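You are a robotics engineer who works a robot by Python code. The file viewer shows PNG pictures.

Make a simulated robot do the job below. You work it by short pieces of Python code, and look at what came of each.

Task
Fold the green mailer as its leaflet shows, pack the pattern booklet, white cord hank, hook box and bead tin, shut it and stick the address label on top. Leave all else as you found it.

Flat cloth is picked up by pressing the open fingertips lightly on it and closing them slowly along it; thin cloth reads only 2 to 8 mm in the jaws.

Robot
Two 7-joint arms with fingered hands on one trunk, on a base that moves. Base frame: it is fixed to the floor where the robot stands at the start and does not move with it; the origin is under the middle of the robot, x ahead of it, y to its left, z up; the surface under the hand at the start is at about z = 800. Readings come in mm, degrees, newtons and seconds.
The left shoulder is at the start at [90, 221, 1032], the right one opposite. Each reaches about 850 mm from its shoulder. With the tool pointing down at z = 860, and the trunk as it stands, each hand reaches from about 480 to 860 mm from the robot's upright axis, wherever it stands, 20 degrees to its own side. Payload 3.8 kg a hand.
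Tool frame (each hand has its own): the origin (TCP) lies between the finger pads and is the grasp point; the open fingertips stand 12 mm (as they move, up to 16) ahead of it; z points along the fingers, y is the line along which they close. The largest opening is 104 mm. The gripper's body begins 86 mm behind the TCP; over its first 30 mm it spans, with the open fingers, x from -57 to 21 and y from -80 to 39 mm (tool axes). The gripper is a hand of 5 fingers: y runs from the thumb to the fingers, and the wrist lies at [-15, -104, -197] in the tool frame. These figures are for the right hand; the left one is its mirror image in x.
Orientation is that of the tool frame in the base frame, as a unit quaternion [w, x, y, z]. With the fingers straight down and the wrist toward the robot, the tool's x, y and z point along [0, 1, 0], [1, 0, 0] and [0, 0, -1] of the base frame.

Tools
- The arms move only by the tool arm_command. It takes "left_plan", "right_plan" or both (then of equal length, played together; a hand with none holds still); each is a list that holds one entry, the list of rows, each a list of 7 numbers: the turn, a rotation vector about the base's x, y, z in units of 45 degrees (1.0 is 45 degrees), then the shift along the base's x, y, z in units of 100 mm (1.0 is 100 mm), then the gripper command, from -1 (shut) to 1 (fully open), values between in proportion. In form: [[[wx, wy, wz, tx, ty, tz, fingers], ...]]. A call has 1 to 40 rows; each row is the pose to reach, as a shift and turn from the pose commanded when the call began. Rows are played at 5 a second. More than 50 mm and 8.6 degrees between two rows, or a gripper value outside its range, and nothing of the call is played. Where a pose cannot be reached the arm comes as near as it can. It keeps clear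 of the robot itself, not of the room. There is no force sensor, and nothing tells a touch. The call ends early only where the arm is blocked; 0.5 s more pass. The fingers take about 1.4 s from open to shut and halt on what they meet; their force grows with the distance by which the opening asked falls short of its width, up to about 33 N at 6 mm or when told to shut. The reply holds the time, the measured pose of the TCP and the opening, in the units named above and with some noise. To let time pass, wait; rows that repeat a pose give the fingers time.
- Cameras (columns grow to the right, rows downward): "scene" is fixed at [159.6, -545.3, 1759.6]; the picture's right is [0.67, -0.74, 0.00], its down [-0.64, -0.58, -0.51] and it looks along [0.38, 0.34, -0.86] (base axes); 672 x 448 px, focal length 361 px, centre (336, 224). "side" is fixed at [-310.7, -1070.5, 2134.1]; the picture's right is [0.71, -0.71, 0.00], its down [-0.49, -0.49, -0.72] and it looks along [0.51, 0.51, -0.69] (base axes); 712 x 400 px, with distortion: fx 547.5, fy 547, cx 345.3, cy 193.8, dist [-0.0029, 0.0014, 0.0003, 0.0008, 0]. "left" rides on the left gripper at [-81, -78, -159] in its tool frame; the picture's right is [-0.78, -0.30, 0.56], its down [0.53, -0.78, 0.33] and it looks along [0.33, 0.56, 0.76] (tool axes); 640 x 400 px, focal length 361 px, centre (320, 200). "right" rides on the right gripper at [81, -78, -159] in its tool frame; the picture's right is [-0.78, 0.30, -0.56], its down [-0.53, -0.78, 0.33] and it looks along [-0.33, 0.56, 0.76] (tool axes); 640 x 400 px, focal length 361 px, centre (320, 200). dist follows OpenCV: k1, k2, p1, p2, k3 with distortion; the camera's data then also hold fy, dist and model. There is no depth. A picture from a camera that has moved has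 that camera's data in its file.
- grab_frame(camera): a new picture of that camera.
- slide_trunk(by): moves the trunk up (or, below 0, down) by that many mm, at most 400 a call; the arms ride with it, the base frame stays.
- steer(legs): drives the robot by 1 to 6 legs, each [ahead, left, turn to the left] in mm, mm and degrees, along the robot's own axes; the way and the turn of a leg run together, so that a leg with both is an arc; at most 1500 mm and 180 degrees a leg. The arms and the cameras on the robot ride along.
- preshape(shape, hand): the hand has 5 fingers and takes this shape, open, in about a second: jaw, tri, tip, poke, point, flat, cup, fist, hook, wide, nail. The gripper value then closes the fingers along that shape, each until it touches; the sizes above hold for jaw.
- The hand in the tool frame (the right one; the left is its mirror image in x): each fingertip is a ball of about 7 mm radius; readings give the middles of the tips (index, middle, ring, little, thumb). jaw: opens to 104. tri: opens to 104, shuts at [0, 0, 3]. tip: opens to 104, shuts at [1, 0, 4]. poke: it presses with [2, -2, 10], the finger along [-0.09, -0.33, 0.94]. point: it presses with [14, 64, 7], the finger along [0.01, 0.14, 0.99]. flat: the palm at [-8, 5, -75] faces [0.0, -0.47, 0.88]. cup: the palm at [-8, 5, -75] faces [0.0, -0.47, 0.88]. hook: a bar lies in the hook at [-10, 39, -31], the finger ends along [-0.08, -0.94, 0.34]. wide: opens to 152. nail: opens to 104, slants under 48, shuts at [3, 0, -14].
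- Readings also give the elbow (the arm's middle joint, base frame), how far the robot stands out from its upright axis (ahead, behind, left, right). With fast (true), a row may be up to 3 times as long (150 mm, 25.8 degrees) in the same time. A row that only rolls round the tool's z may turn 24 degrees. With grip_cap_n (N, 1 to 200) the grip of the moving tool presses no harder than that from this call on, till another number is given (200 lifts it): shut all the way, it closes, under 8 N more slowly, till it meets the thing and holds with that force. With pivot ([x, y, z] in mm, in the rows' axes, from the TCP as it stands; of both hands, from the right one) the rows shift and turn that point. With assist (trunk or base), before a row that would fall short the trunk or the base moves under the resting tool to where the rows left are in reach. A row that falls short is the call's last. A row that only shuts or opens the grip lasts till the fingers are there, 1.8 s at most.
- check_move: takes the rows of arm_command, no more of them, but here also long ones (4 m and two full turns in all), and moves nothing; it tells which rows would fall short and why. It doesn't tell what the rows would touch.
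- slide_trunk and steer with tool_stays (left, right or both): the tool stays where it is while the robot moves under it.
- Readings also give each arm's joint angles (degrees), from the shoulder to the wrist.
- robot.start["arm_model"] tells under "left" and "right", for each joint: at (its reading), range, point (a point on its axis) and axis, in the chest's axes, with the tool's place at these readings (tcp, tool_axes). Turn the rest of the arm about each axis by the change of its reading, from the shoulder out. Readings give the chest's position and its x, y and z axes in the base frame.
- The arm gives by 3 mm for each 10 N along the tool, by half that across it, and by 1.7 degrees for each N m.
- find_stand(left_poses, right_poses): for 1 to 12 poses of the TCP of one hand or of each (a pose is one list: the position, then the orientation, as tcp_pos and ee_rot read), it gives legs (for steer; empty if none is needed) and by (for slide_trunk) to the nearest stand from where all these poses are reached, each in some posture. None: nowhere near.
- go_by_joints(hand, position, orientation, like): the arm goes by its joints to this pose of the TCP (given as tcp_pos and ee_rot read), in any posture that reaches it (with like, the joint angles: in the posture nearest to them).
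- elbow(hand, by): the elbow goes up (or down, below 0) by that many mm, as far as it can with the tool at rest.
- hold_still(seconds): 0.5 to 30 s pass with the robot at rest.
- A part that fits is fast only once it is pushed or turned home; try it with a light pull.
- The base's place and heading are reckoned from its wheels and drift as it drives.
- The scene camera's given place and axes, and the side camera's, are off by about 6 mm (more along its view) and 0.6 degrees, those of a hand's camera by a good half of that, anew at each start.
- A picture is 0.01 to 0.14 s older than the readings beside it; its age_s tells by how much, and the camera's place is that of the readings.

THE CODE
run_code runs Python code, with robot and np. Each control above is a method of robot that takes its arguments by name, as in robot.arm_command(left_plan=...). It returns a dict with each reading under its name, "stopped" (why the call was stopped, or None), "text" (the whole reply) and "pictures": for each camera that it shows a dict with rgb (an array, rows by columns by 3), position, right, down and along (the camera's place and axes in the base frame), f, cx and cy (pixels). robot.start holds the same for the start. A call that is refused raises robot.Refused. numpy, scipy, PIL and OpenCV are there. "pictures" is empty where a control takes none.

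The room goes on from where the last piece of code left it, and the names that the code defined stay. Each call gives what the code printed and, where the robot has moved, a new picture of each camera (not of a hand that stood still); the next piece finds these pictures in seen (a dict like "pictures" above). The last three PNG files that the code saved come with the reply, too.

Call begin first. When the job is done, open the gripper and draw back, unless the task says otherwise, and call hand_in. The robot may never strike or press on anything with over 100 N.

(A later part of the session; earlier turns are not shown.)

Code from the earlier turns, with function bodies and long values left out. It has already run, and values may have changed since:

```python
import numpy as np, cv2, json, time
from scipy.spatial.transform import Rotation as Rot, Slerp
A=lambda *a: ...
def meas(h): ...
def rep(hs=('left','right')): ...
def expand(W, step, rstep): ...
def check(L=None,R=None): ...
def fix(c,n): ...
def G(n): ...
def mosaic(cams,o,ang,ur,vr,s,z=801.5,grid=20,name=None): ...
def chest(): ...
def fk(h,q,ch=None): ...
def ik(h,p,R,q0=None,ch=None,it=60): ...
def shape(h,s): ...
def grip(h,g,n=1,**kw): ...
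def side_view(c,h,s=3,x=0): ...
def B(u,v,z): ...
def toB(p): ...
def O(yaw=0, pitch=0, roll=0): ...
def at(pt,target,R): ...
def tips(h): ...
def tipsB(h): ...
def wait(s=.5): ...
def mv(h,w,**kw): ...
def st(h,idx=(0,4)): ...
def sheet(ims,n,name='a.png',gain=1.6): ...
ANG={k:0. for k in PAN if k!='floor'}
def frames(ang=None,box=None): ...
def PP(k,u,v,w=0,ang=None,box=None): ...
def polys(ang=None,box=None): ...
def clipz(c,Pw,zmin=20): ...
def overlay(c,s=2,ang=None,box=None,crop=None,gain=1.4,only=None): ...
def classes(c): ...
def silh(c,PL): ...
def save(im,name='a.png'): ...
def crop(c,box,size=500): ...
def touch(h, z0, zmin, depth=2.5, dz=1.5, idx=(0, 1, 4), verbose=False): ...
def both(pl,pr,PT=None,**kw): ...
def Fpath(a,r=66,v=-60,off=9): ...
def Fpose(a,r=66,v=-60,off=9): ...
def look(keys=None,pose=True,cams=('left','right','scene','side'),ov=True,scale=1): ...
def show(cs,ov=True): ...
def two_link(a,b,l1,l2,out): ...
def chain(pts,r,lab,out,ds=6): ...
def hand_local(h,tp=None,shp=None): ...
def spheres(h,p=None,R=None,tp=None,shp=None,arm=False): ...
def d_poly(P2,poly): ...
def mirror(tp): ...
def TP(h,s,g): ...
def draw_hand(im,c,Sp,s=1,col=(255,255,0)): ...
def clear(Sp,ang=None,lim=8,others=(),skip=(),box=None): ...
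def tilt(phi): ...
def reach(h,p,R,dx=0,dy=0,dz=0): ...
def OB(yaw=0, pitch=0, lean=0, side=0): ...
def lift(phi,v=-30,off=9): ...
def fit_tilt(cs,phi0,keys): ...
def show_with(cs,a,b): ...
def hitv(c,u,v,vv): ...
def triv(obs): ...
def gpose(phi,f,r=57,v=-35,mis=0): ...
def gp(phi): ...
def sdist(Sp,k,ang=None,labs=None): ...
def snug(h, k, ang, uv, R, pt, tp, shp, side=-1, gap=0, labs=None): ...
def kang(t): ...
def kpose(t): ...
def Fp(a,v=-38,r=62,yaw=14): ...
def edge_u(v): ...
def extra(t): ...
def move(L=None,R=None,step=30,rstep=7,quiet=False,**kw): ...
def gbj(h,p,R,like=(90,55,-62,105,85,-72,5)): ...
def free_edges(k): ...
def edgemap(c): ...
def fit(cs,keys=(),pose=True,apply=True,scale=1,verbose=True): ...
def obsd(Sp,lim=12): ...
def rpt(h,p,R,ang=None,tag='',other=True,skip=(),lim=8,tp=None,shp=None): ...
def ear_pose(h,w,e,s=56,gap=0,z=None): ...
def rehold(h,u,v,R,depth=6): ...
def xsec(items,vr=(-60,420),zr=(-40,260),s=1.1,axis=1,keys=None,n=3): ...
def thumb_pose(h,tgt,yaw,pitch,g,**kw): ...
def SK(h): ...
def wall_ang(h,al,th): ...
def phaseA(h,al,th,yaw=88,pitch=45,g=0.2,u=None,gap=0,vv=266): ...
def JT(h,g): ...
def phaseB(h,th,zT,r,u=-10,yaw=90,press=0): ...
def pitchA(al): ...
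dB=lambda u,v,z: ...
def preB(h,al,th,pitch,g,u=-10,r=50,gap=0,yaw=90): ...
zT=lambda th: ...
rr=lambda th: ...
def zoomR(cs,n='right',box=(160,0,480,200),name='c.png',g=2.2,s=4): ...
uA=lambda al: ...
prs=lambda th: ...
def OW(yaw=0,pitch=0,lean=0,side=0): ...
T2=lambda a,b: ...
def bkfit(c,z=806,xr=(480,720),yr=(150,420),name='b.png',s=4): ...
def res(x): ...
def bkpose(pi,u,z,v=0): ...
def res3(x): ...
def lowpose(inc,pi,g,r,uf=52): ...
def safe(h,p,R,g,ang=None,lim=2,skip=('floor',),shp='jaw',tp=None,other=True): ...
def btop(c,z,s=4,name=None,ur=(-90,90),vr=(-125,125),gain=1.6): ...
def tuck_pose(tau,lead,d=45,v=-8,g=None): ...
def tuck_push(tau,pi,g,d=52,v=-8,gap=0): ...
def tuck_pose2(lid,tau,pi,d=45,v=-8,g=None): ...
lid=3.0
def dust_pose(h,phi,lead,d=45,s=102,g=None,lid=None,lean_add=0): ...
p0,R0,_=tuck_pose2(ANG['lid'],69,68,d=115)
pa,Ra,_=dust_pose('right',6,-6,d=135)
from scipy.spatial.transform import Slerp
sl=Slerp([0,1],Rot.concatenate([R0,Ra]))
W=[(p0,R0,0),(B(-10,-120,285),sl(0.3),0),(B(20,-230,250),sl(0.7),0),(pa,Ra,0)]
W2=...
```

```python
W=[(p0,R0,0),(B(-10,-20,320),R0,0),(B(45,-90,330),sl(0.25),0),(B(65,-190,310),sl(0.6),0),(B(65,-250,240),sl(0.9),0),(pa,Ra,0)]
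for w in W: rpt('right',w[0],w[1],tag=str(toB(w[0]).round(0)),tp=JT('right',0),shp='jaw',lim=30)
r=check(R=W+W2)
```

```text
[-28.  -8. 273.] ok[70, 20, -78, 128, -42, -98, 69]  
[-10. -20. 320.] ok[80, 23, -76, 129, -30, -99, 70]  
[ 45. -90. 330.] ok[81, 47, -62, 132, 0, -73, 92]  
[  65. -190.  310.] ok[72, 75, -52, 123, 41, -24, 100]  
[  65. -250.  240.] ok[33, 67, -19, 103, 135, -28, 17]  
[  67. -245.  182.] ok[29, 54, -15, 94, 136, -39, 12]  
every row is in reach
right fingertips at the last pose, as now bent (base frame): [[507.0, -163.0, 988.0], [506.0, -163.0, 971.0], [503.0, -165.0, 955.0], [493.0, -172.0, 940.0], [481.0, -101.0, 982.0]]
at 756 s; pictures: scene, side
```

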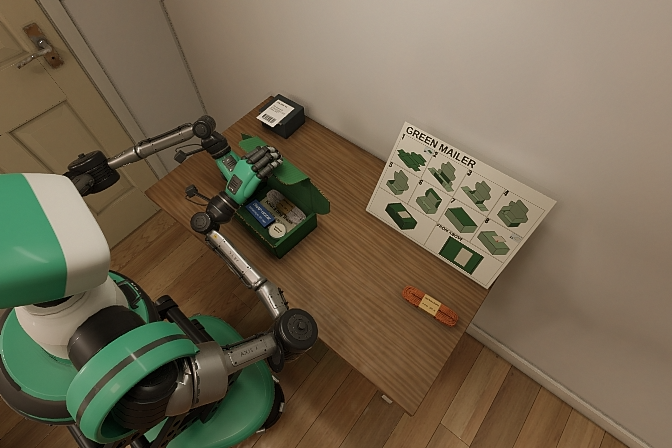

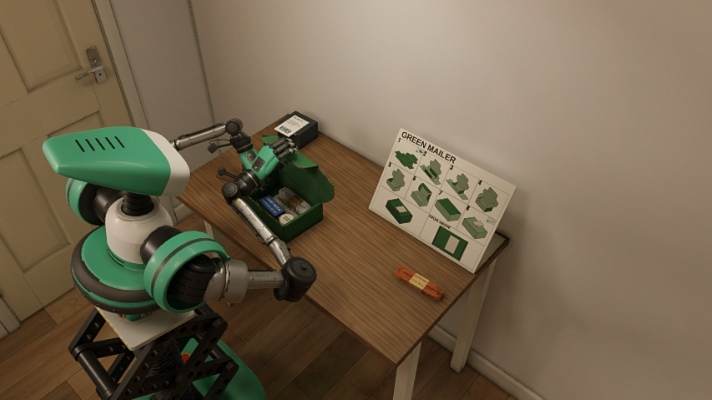

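```python
def pathclear(h,W,g=0,lim=12,ang=None,shp='jaw'):
    E=expand({h:W},15,5)[h]
    o='left' if h=='right' else 'right'; So=spheres(o)
    for i,w in enumerate(E):
        Sp=spheres(h,w[0],w[1],JT(h,max(w[2],-1)) if shp=='jaw' else None,shp,arm=False)
        s=clear(Sp,ang,others=[So],lim=lim)+obsd(Sp)
        if s.strip(): print(i,toB(w[0]).round(0),s)
pathclear('right',W)
```

```text
at 756 s; pictures: none, as the robot has not moved
```

```python
move(R=W,step=25,rstep=6)
cs=look(['K','lid','tuck','dR'],pose=False)
```

```text
right p [ 514.  -263.6  980.2] err [-2.1 -1.7 -2.3] rerr [-0.2 -0.  -0.1] gap 51.9 jaw J [27, 50, -10, 94, 130, -42, 16] elb [75, -482, 926]
fit o [462.8 -13.7 800. ] a -3.2 {'K': 88.1, 'lid': 1.4, 'tuck': 71.9, 'dR': 3.4}
at 762 s; pictures: scene, right, side, a.png
```

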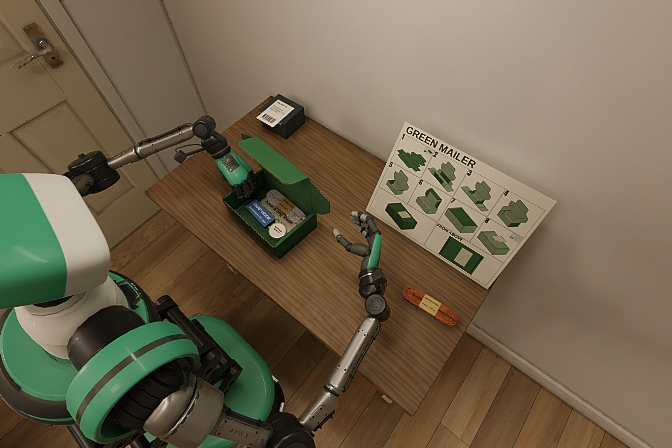

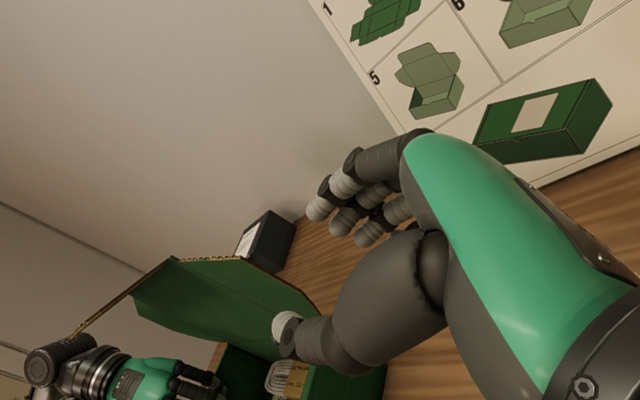

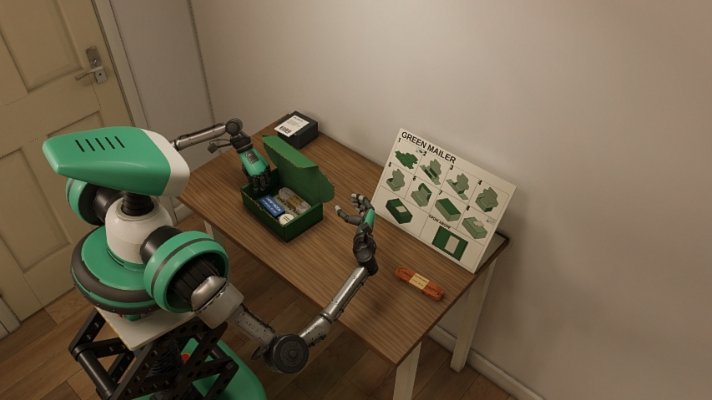

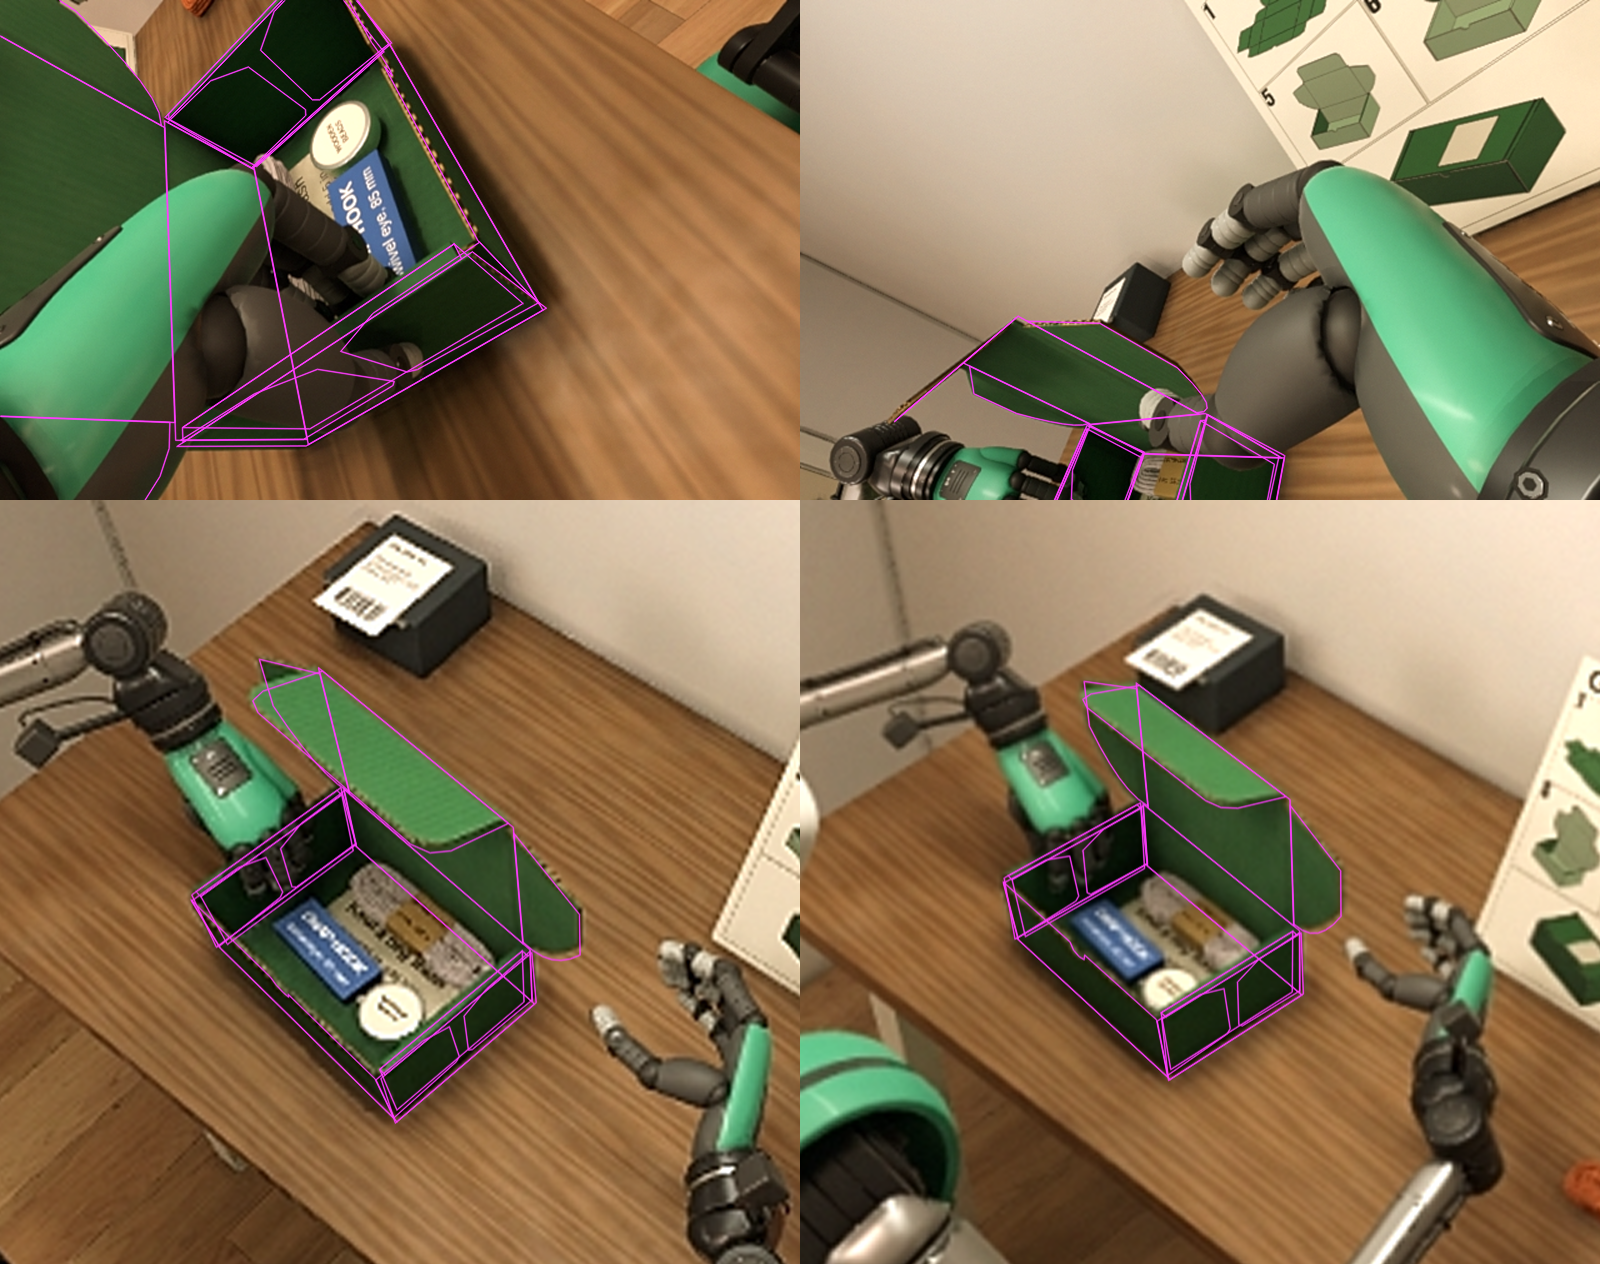

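```python
W=[dust_pose('right',4,0,d=80,g=0),dust_pose('right',4,2,d=45,g=0)]
move(R=W,step=20)
grip('right',-1,1,grip_cap_n=28); rep(['right'])
move(R=[dust_pose('right',phi,lead,g=-1) for phi,lead in [(6,10),(10,18),(20,18),(30,14)]],step=6,rstep=4)
ANG['dR']=30
cs=look(['K','lid','dR'],pose=False)
```

```text
right p [ 530.7 -175.7  980.6] err [ 0.2 -2.5 -1.9] rerr [-0.1  0.1 -0.1] gap 51.9 jaw J [34, 50, -27, 103, 116, -20, 31] elb [94, -476, 933]
right p [ 530.4 -175.6  980.6] err [-0.1 -2.4 -1.9] rerr [-0.2 -0.  -0.1] gap 1.5 jaw J [34, 50, -27, 103, 116, -20, 31] elb [94, -476, 933]
right p [ 510.4 -167.4  982. ] err [ 0.6 -2.2 -0.7] rerr [-0.6  0.  -0. ] gap 0.0 jaw J [71, 62, -84, 127, 153, 59, 8] elb [130, -506, 1028]
fit o [462.8 -13.7 800. ] a -3.2 {'K': 89.9, 'lid': -5.1, 'dR': 33.9}
at 769 s; pictures: scene, right, side, a.png
```

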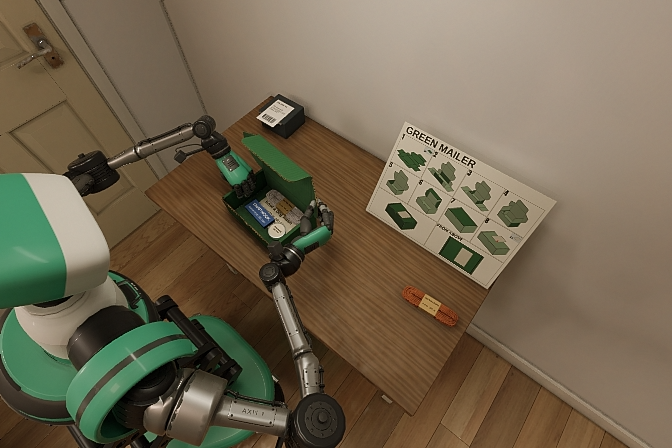

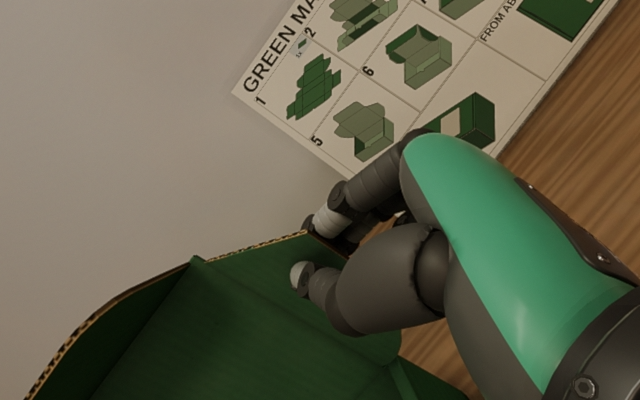

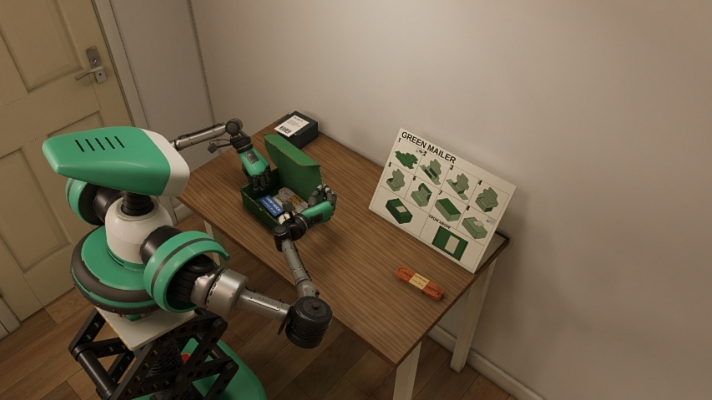

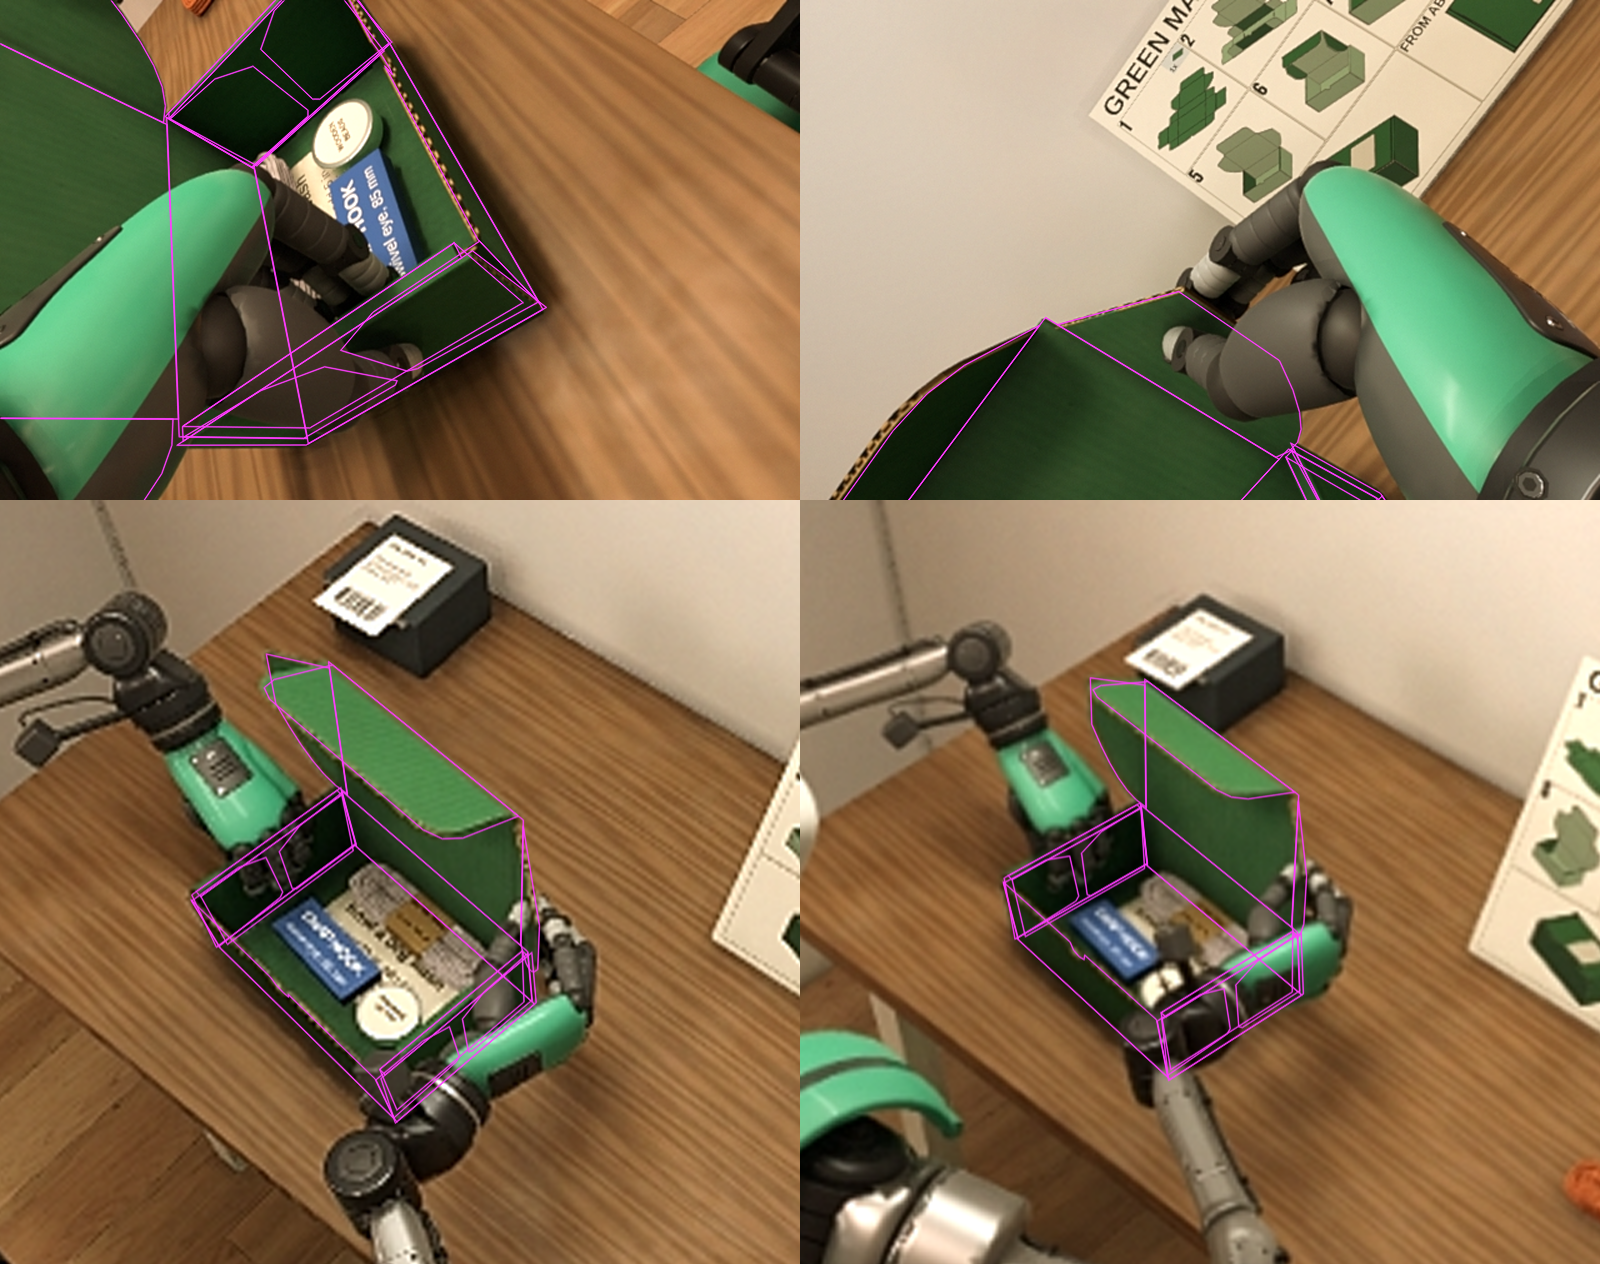

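```python
def inpanel(k,p):
    R,t=frames()[k]; return (p-t)@R
p,R=meas('right'); print(inpanel('dR',p+R.apply(A(0,0,3))).round(1))
for q in tips('right'): print(inpanel('dR',np.array(q)).round(1))
ANG['K']=87.5; ANG['lid']=1
W=[dust_pose('right',phi,lead,g=-1,d=42) for phi,lead in [(40,8),(50,4),(60,0),(70,-5),(80,-10)]]
r=check(R=W)
for w in W: print(toB(w[0]).round(0))
```

```text
[ 2.554e+02 -1.569e+02 -1.000e-01]
[ 263.1 -156.8   -4.8]
[ 245.8 -157.5   -5.5]
[ 228.2 -159.1   -5.9]
[ 213.3 -172.7   -6. ]
[ 255.6 -156.3    6.7]
every row is in reach
right fingertips at the last pose, as now bent (base frame): [[501.0, -137.0, 990.0], [499.0, -137.0, 973.0], [496.0, -137.0, 955.0], [483.0, -143.0, 941.0], [495.0, -126.0, 984.0]]
[  53. -142.  183.]
[  48. -136.  183.]
[  44. -130.  183.]
[  40. -123.  183.]
[  38. -116.  184.]
at 769 s; pictures: scene, side
```

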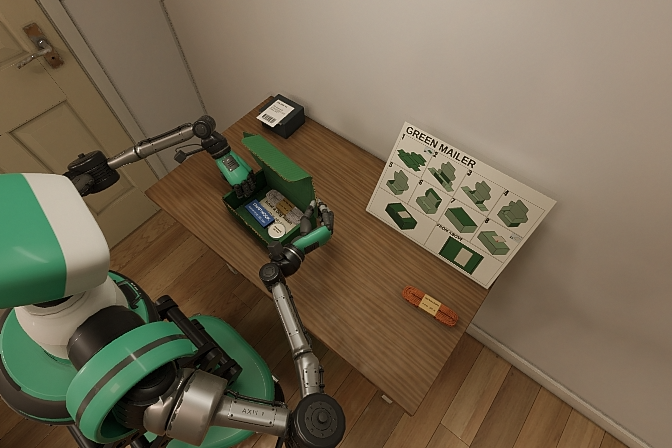

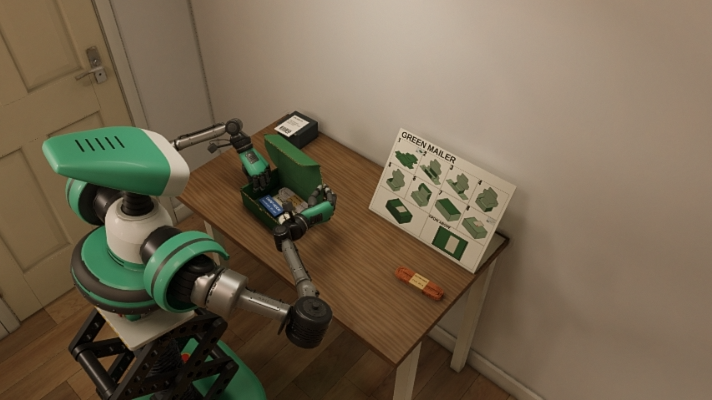

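```python
W=[dust_pose('right',phi,lead,g=-1,d=48,s=100) for phi,lead in [(40,8),(50,4),(60,0),(70,-5),(78,-9),(86,-13)]]
for w,phi in zip(W,[40,50,60,70,78,86]): rpt('right',w[0],w[1],ang={'dR':phi},tp=JT('right',-1),shp='jaw',lim=25,skip=('dR',))
r=check(R=W)
if 'every row' in r['text']:
    move(R=W,step=8,rstep=4)
    ANG['dR']=85
    cs=look(['K','lid','dR'],pose=False)
```

```text
NO76[-66, 125, 62, 131, -19, -78, 172]  
 ok[17, 25, -30, 129, -37, -55, 143]  
 ok[18, 20, -34, 128, -45, -62, 144]  
 ok[20, 17, -38, 126, -52, -68, 145]  
 ok[22, 14, -41, 124, -57, -74, 146]  
 ok[25, 12, -45, 121, -60, -80, 148]  
every row is in reach
right fingertips at the last pose, as now bent (base frame): [[494.0, -133.0, 988.0], [493.0, -133.0, 971.0], [489.0, -133.0, 953.0], [477.0, -138.0, 940.0], [489.0, -121.0, 982.0]]
right p [ 489.2 -129.1  982.3] err [ 0.9 -2.   0.6] rerr [-0.5  0.2 -0.4] gap 0.0 jaw J [65, 33, -80, 121, 148, 107, -7] elb [207, -395, 952]
fit o [462.8 -13.7 800. ] a -3.2 {'K': 87.6, 'lid': 1.9, 'dR': 85.6}
at 771 s; pictures: scene, right, side, a.png
```

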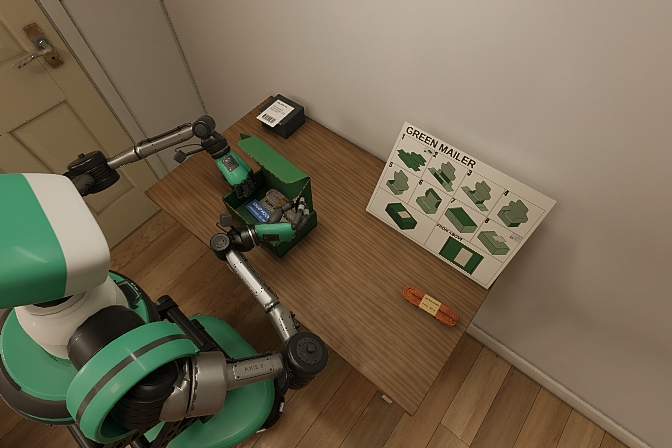

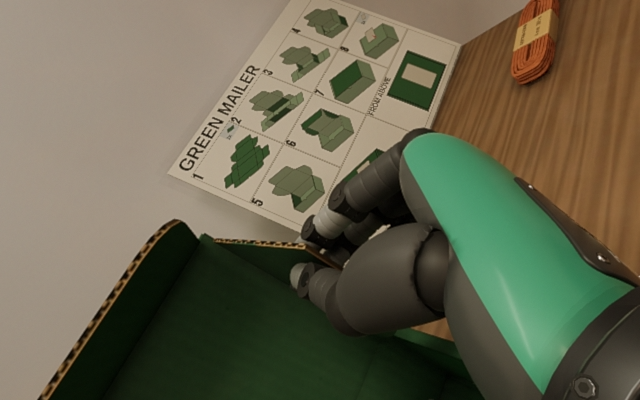

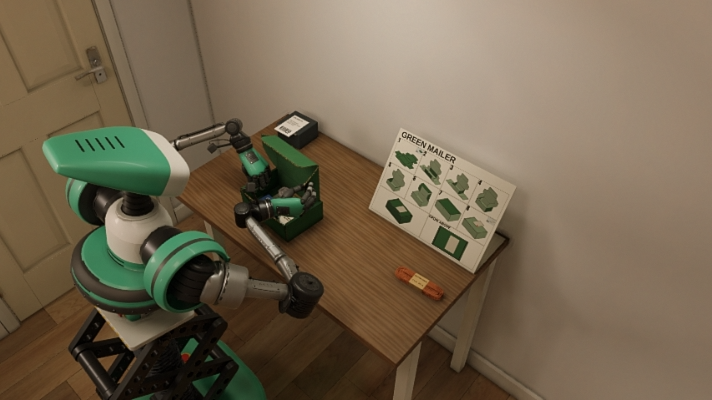

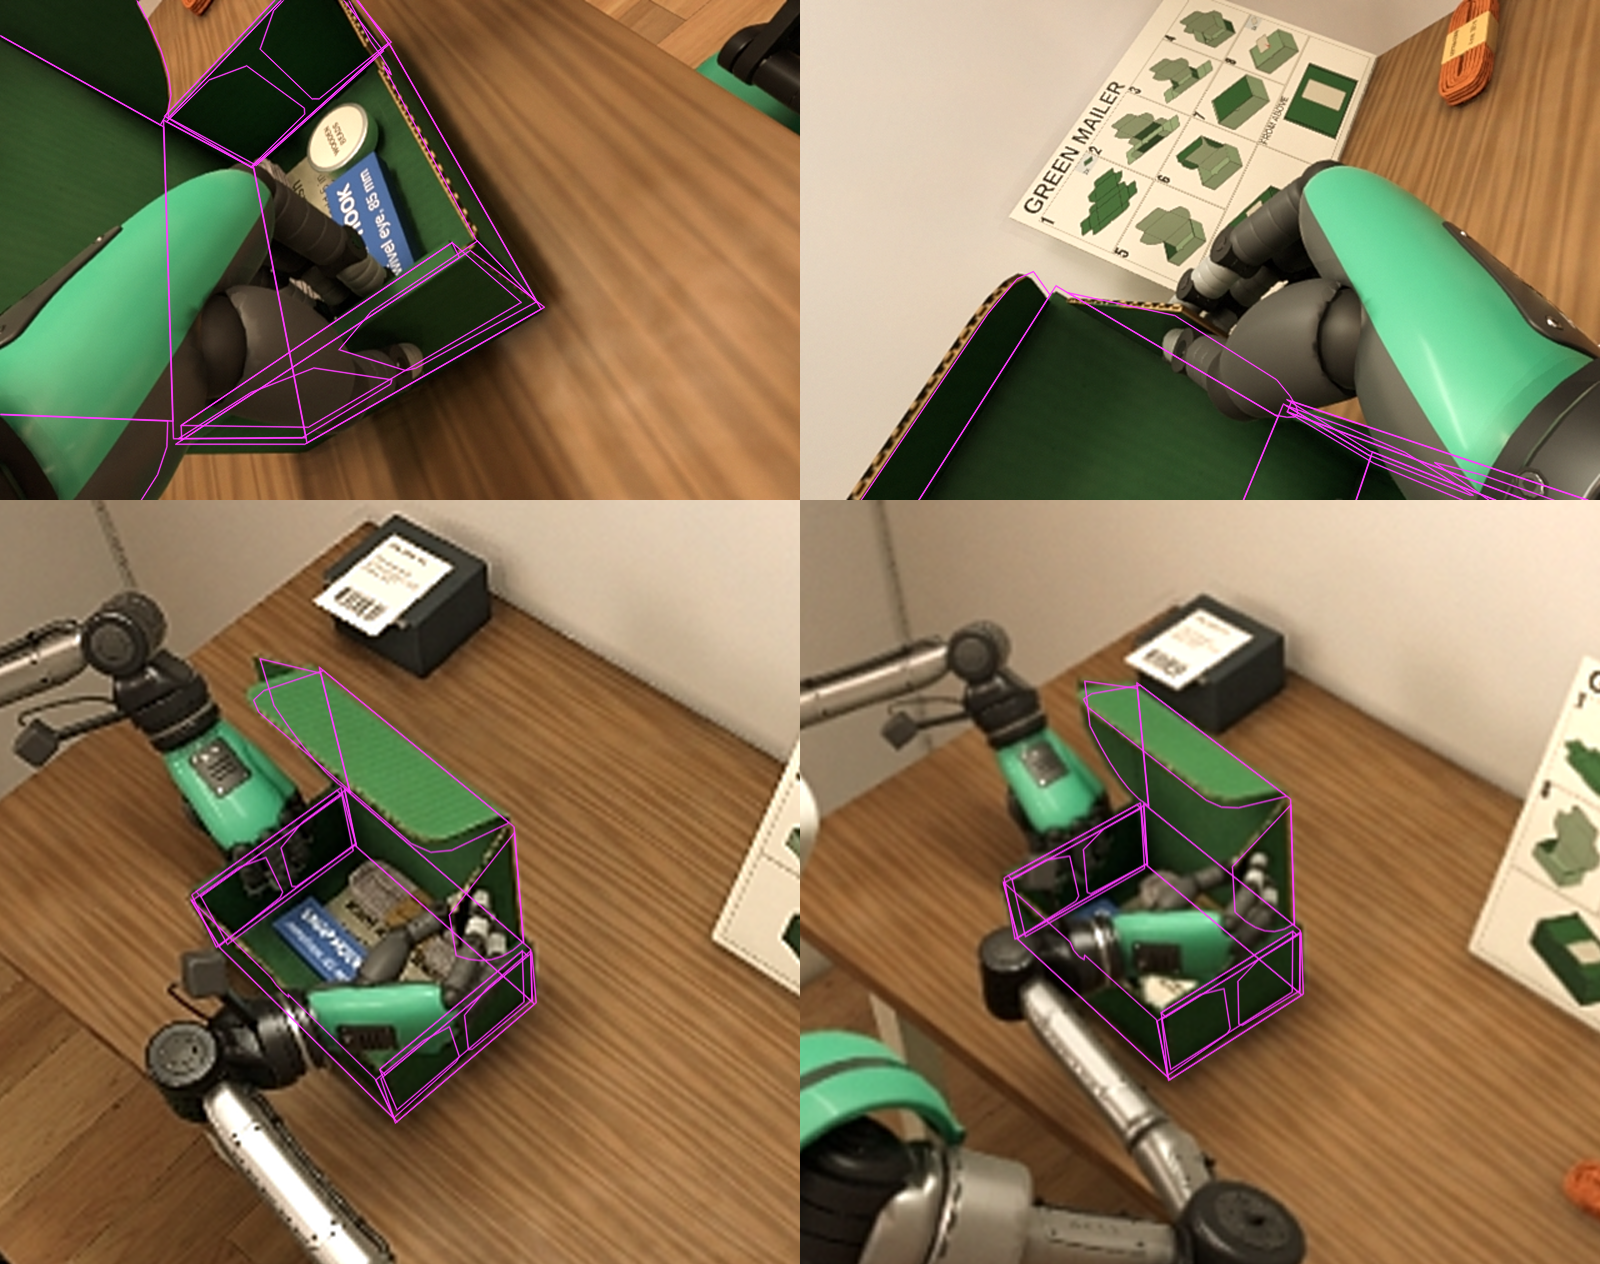

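```python
ANG['K']=87.5; ANG['lid']=2
move(R=[dust_pose('right',phi,lead,g=-1,d=48,s=100) for phi,lead in [(70,-8),(56,-8)]],step=8,rstep=4)
grip('right',-0.1,2)
ANG['dR']=54
W=[dust_pose('right',54,-10,g=-0.1,d=80,s=100),dust_pose('right',50,-20,g=-0.1,d=115,s=100)]
r=check(R=W)
move(R=W,step=20)
cs=look(['K','lid','dR'],pose=True)
```

```text
right p [ 496.9 -153.2  981.5] err [ 3.  -1.2  0.7] rerr [-0.4 -0.1 -0.2] gap 0.0 jaw J [61, 57, -75, 130, 151, 68, 2] elb [137, -495, 995]
every row is in reach
right fingertips at the last pose, as now bent (base frame): [[472.0, -212.0, 987.0], [472.0, -212.0, 969.0], [470.0, -216.0, 953.0], [465.0, -227.0, 938.0], [420.0, -179.0, 981.0]]
right p [ 444.6 -200.8  980.6] err [ 0.9 -3.8 -0.6] rerr [-0.3 -0.3  0. ] gap 45.5 jaw J [56, 82, -73, 135, 136, 37, 24] elb [43, -548, 1065]
fit o [464.5 -15.2 800. ] a -2.02 {'K': 87.8, 'lid': 2.4, 'dR': 52.3}
at 776 s; pictures: scene, right, side, a.png
```

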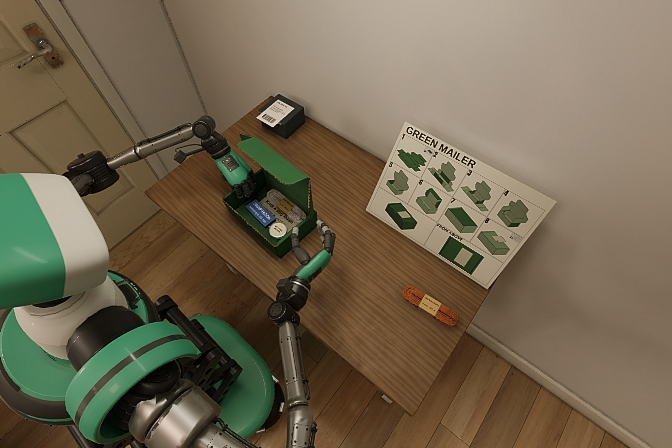

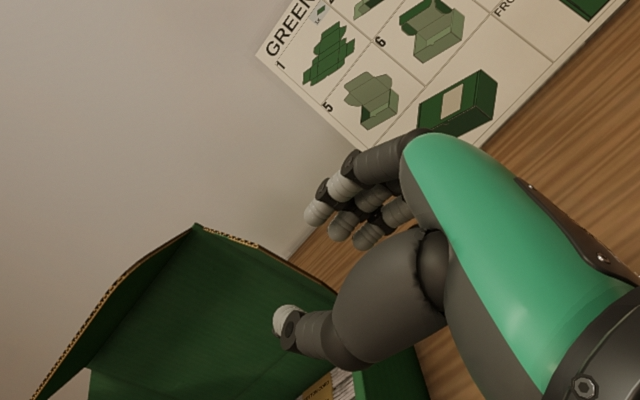

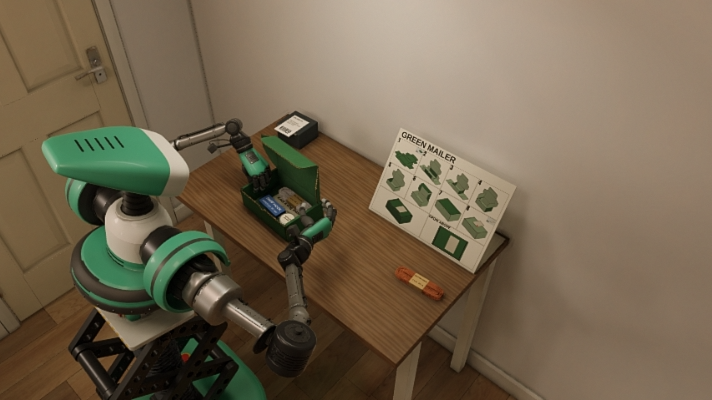

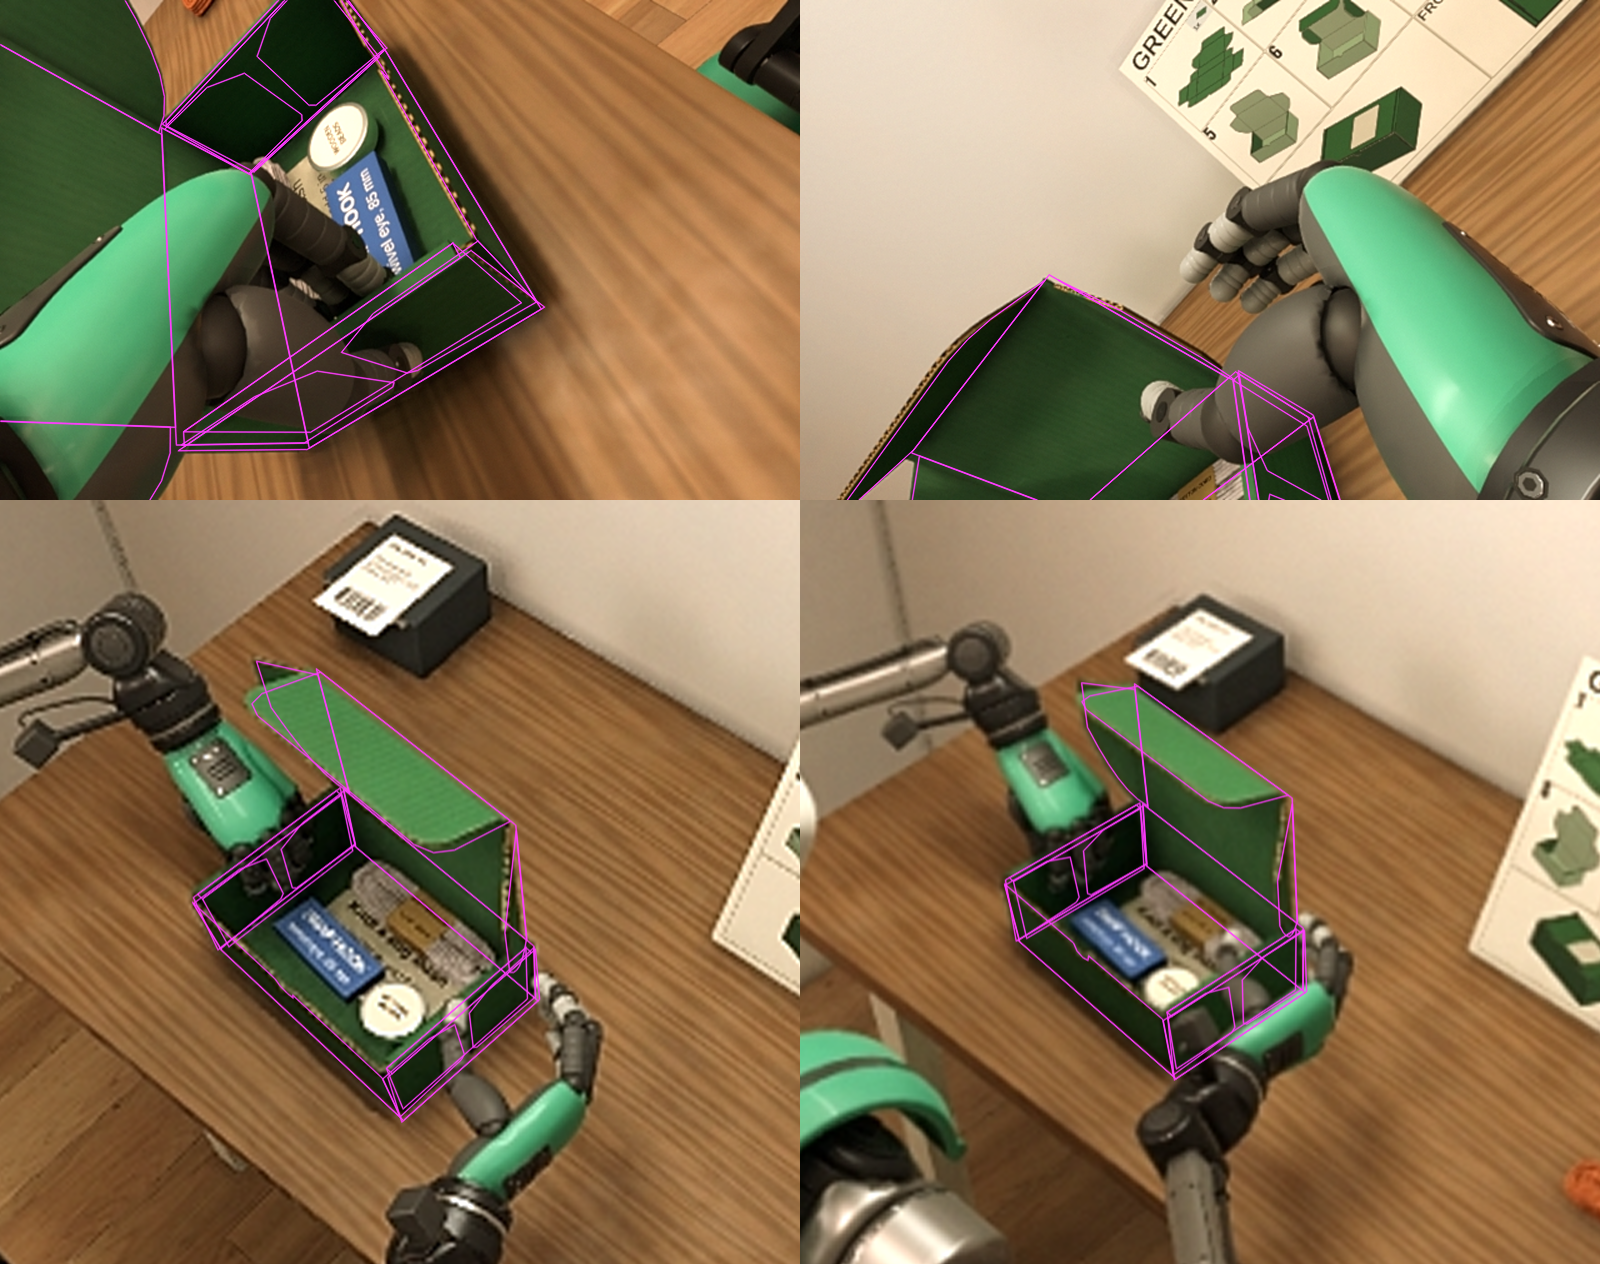

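```python
R1=OB(90,90,lean=80); R2=OB(90,0)
W=[(B(-10,-240,185),R1,-0.1),(B(-30,-215,170),OB(90,45,lean=40),-0.1),(B(-48,-170,140),R2,-0.3),(B(-48,-115.5,110),R2,-0.3),(B(-48,-115.5,52),R2,-0.3)]
pathclear('right',W,lim=14)
r=check(R=W)
```

```text
24 [ -39. -193.  155.] ring-dR-:14
26 [ -42. -185.  150.] little-dR-:9
27 [ -44. -181.  148.] little-dR+:8
28 [ -45. -178.  145.] little-dR+:11
37 [ -48. -116.   81.] thumb-oR-:13 index-sR+:13 middle-sR+:13 thumb-sR+:13 index-iR-:13 middle-iR-:13
38 [ -48. -116.   66.] thumb-oR-:13 index-iR-:13 middle-iR-:13
39 [ -48. -116.   52.] thumb-oR-:13 index-iR-:13 middle-iR-:13
every row is in reach
right fingertips at the last pose, as now bent (base frame): [[407.0, -100.0, 848.0], [425.0, -101.0, 848.0], [441.0, -101.0, 852.0], [457.0, -99.0, 864.0], [412.0, -162.0, 849.0]]
at 776 s; pictures: scene, side
```

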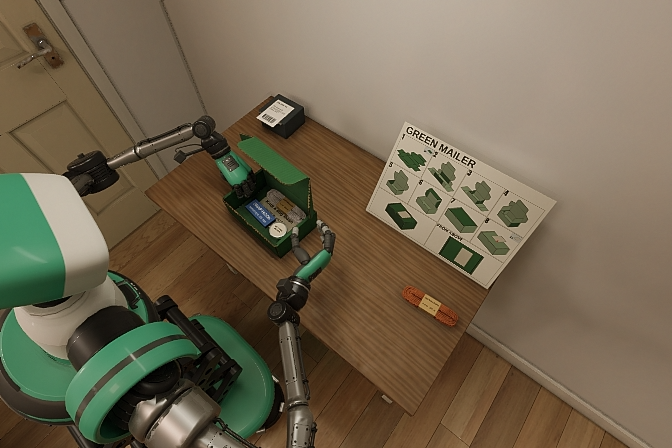

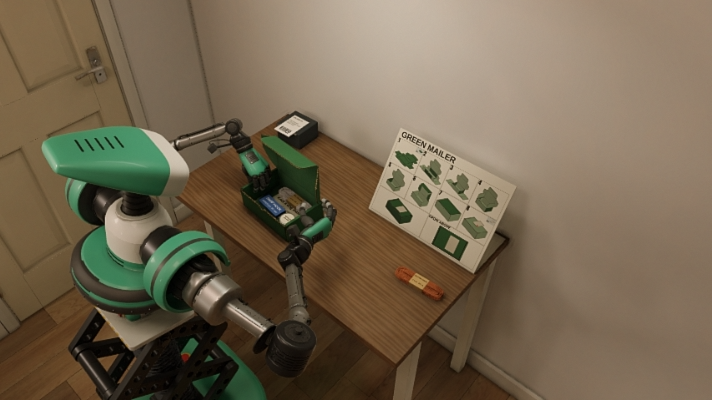

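```python
W=[(B(-15,-245,185),R1,-0.1),(B(-48,-225,170),OB(90,45,lean=40),-0.1),(B(-58,-175,140),R2,-0.3),(B(-48,-115.5,110),R2,-0.3),(B(-48,-115.5,54),R2,-0.3)]
pathclear('right',W,lim=12)
r=check(R=W)
if 'every row' in r['text']:
    move(R=W,step=25,rstep=6)
    cs=look(['K','lid'],pose=True)
```

```text
every row is in reach
right fingertips at the last pose, as now bent (base frame): [[407.0, -100.0, 850.0], [425.0, -101.0, 850.0], [441.0, -101.0, 854.0], [457.0, -99.0, 866.0], [412.0, -162.0, 851.0]]
right p [ 414.8 -132.   853.8] err [ 2.4 -3.  -0.2] rerr [-0.1 -0.5 -0.2] gap 37.3 jaw J [90, 51, -86, 103, -73, 59, 136] elb [198, -474, 1067]
fit o [464.5 -15.2 800. ] a -2.25 {'K': 89.1, 'lid': 1.0}
at 783 s; pictures: scene, right, side, a.png
```

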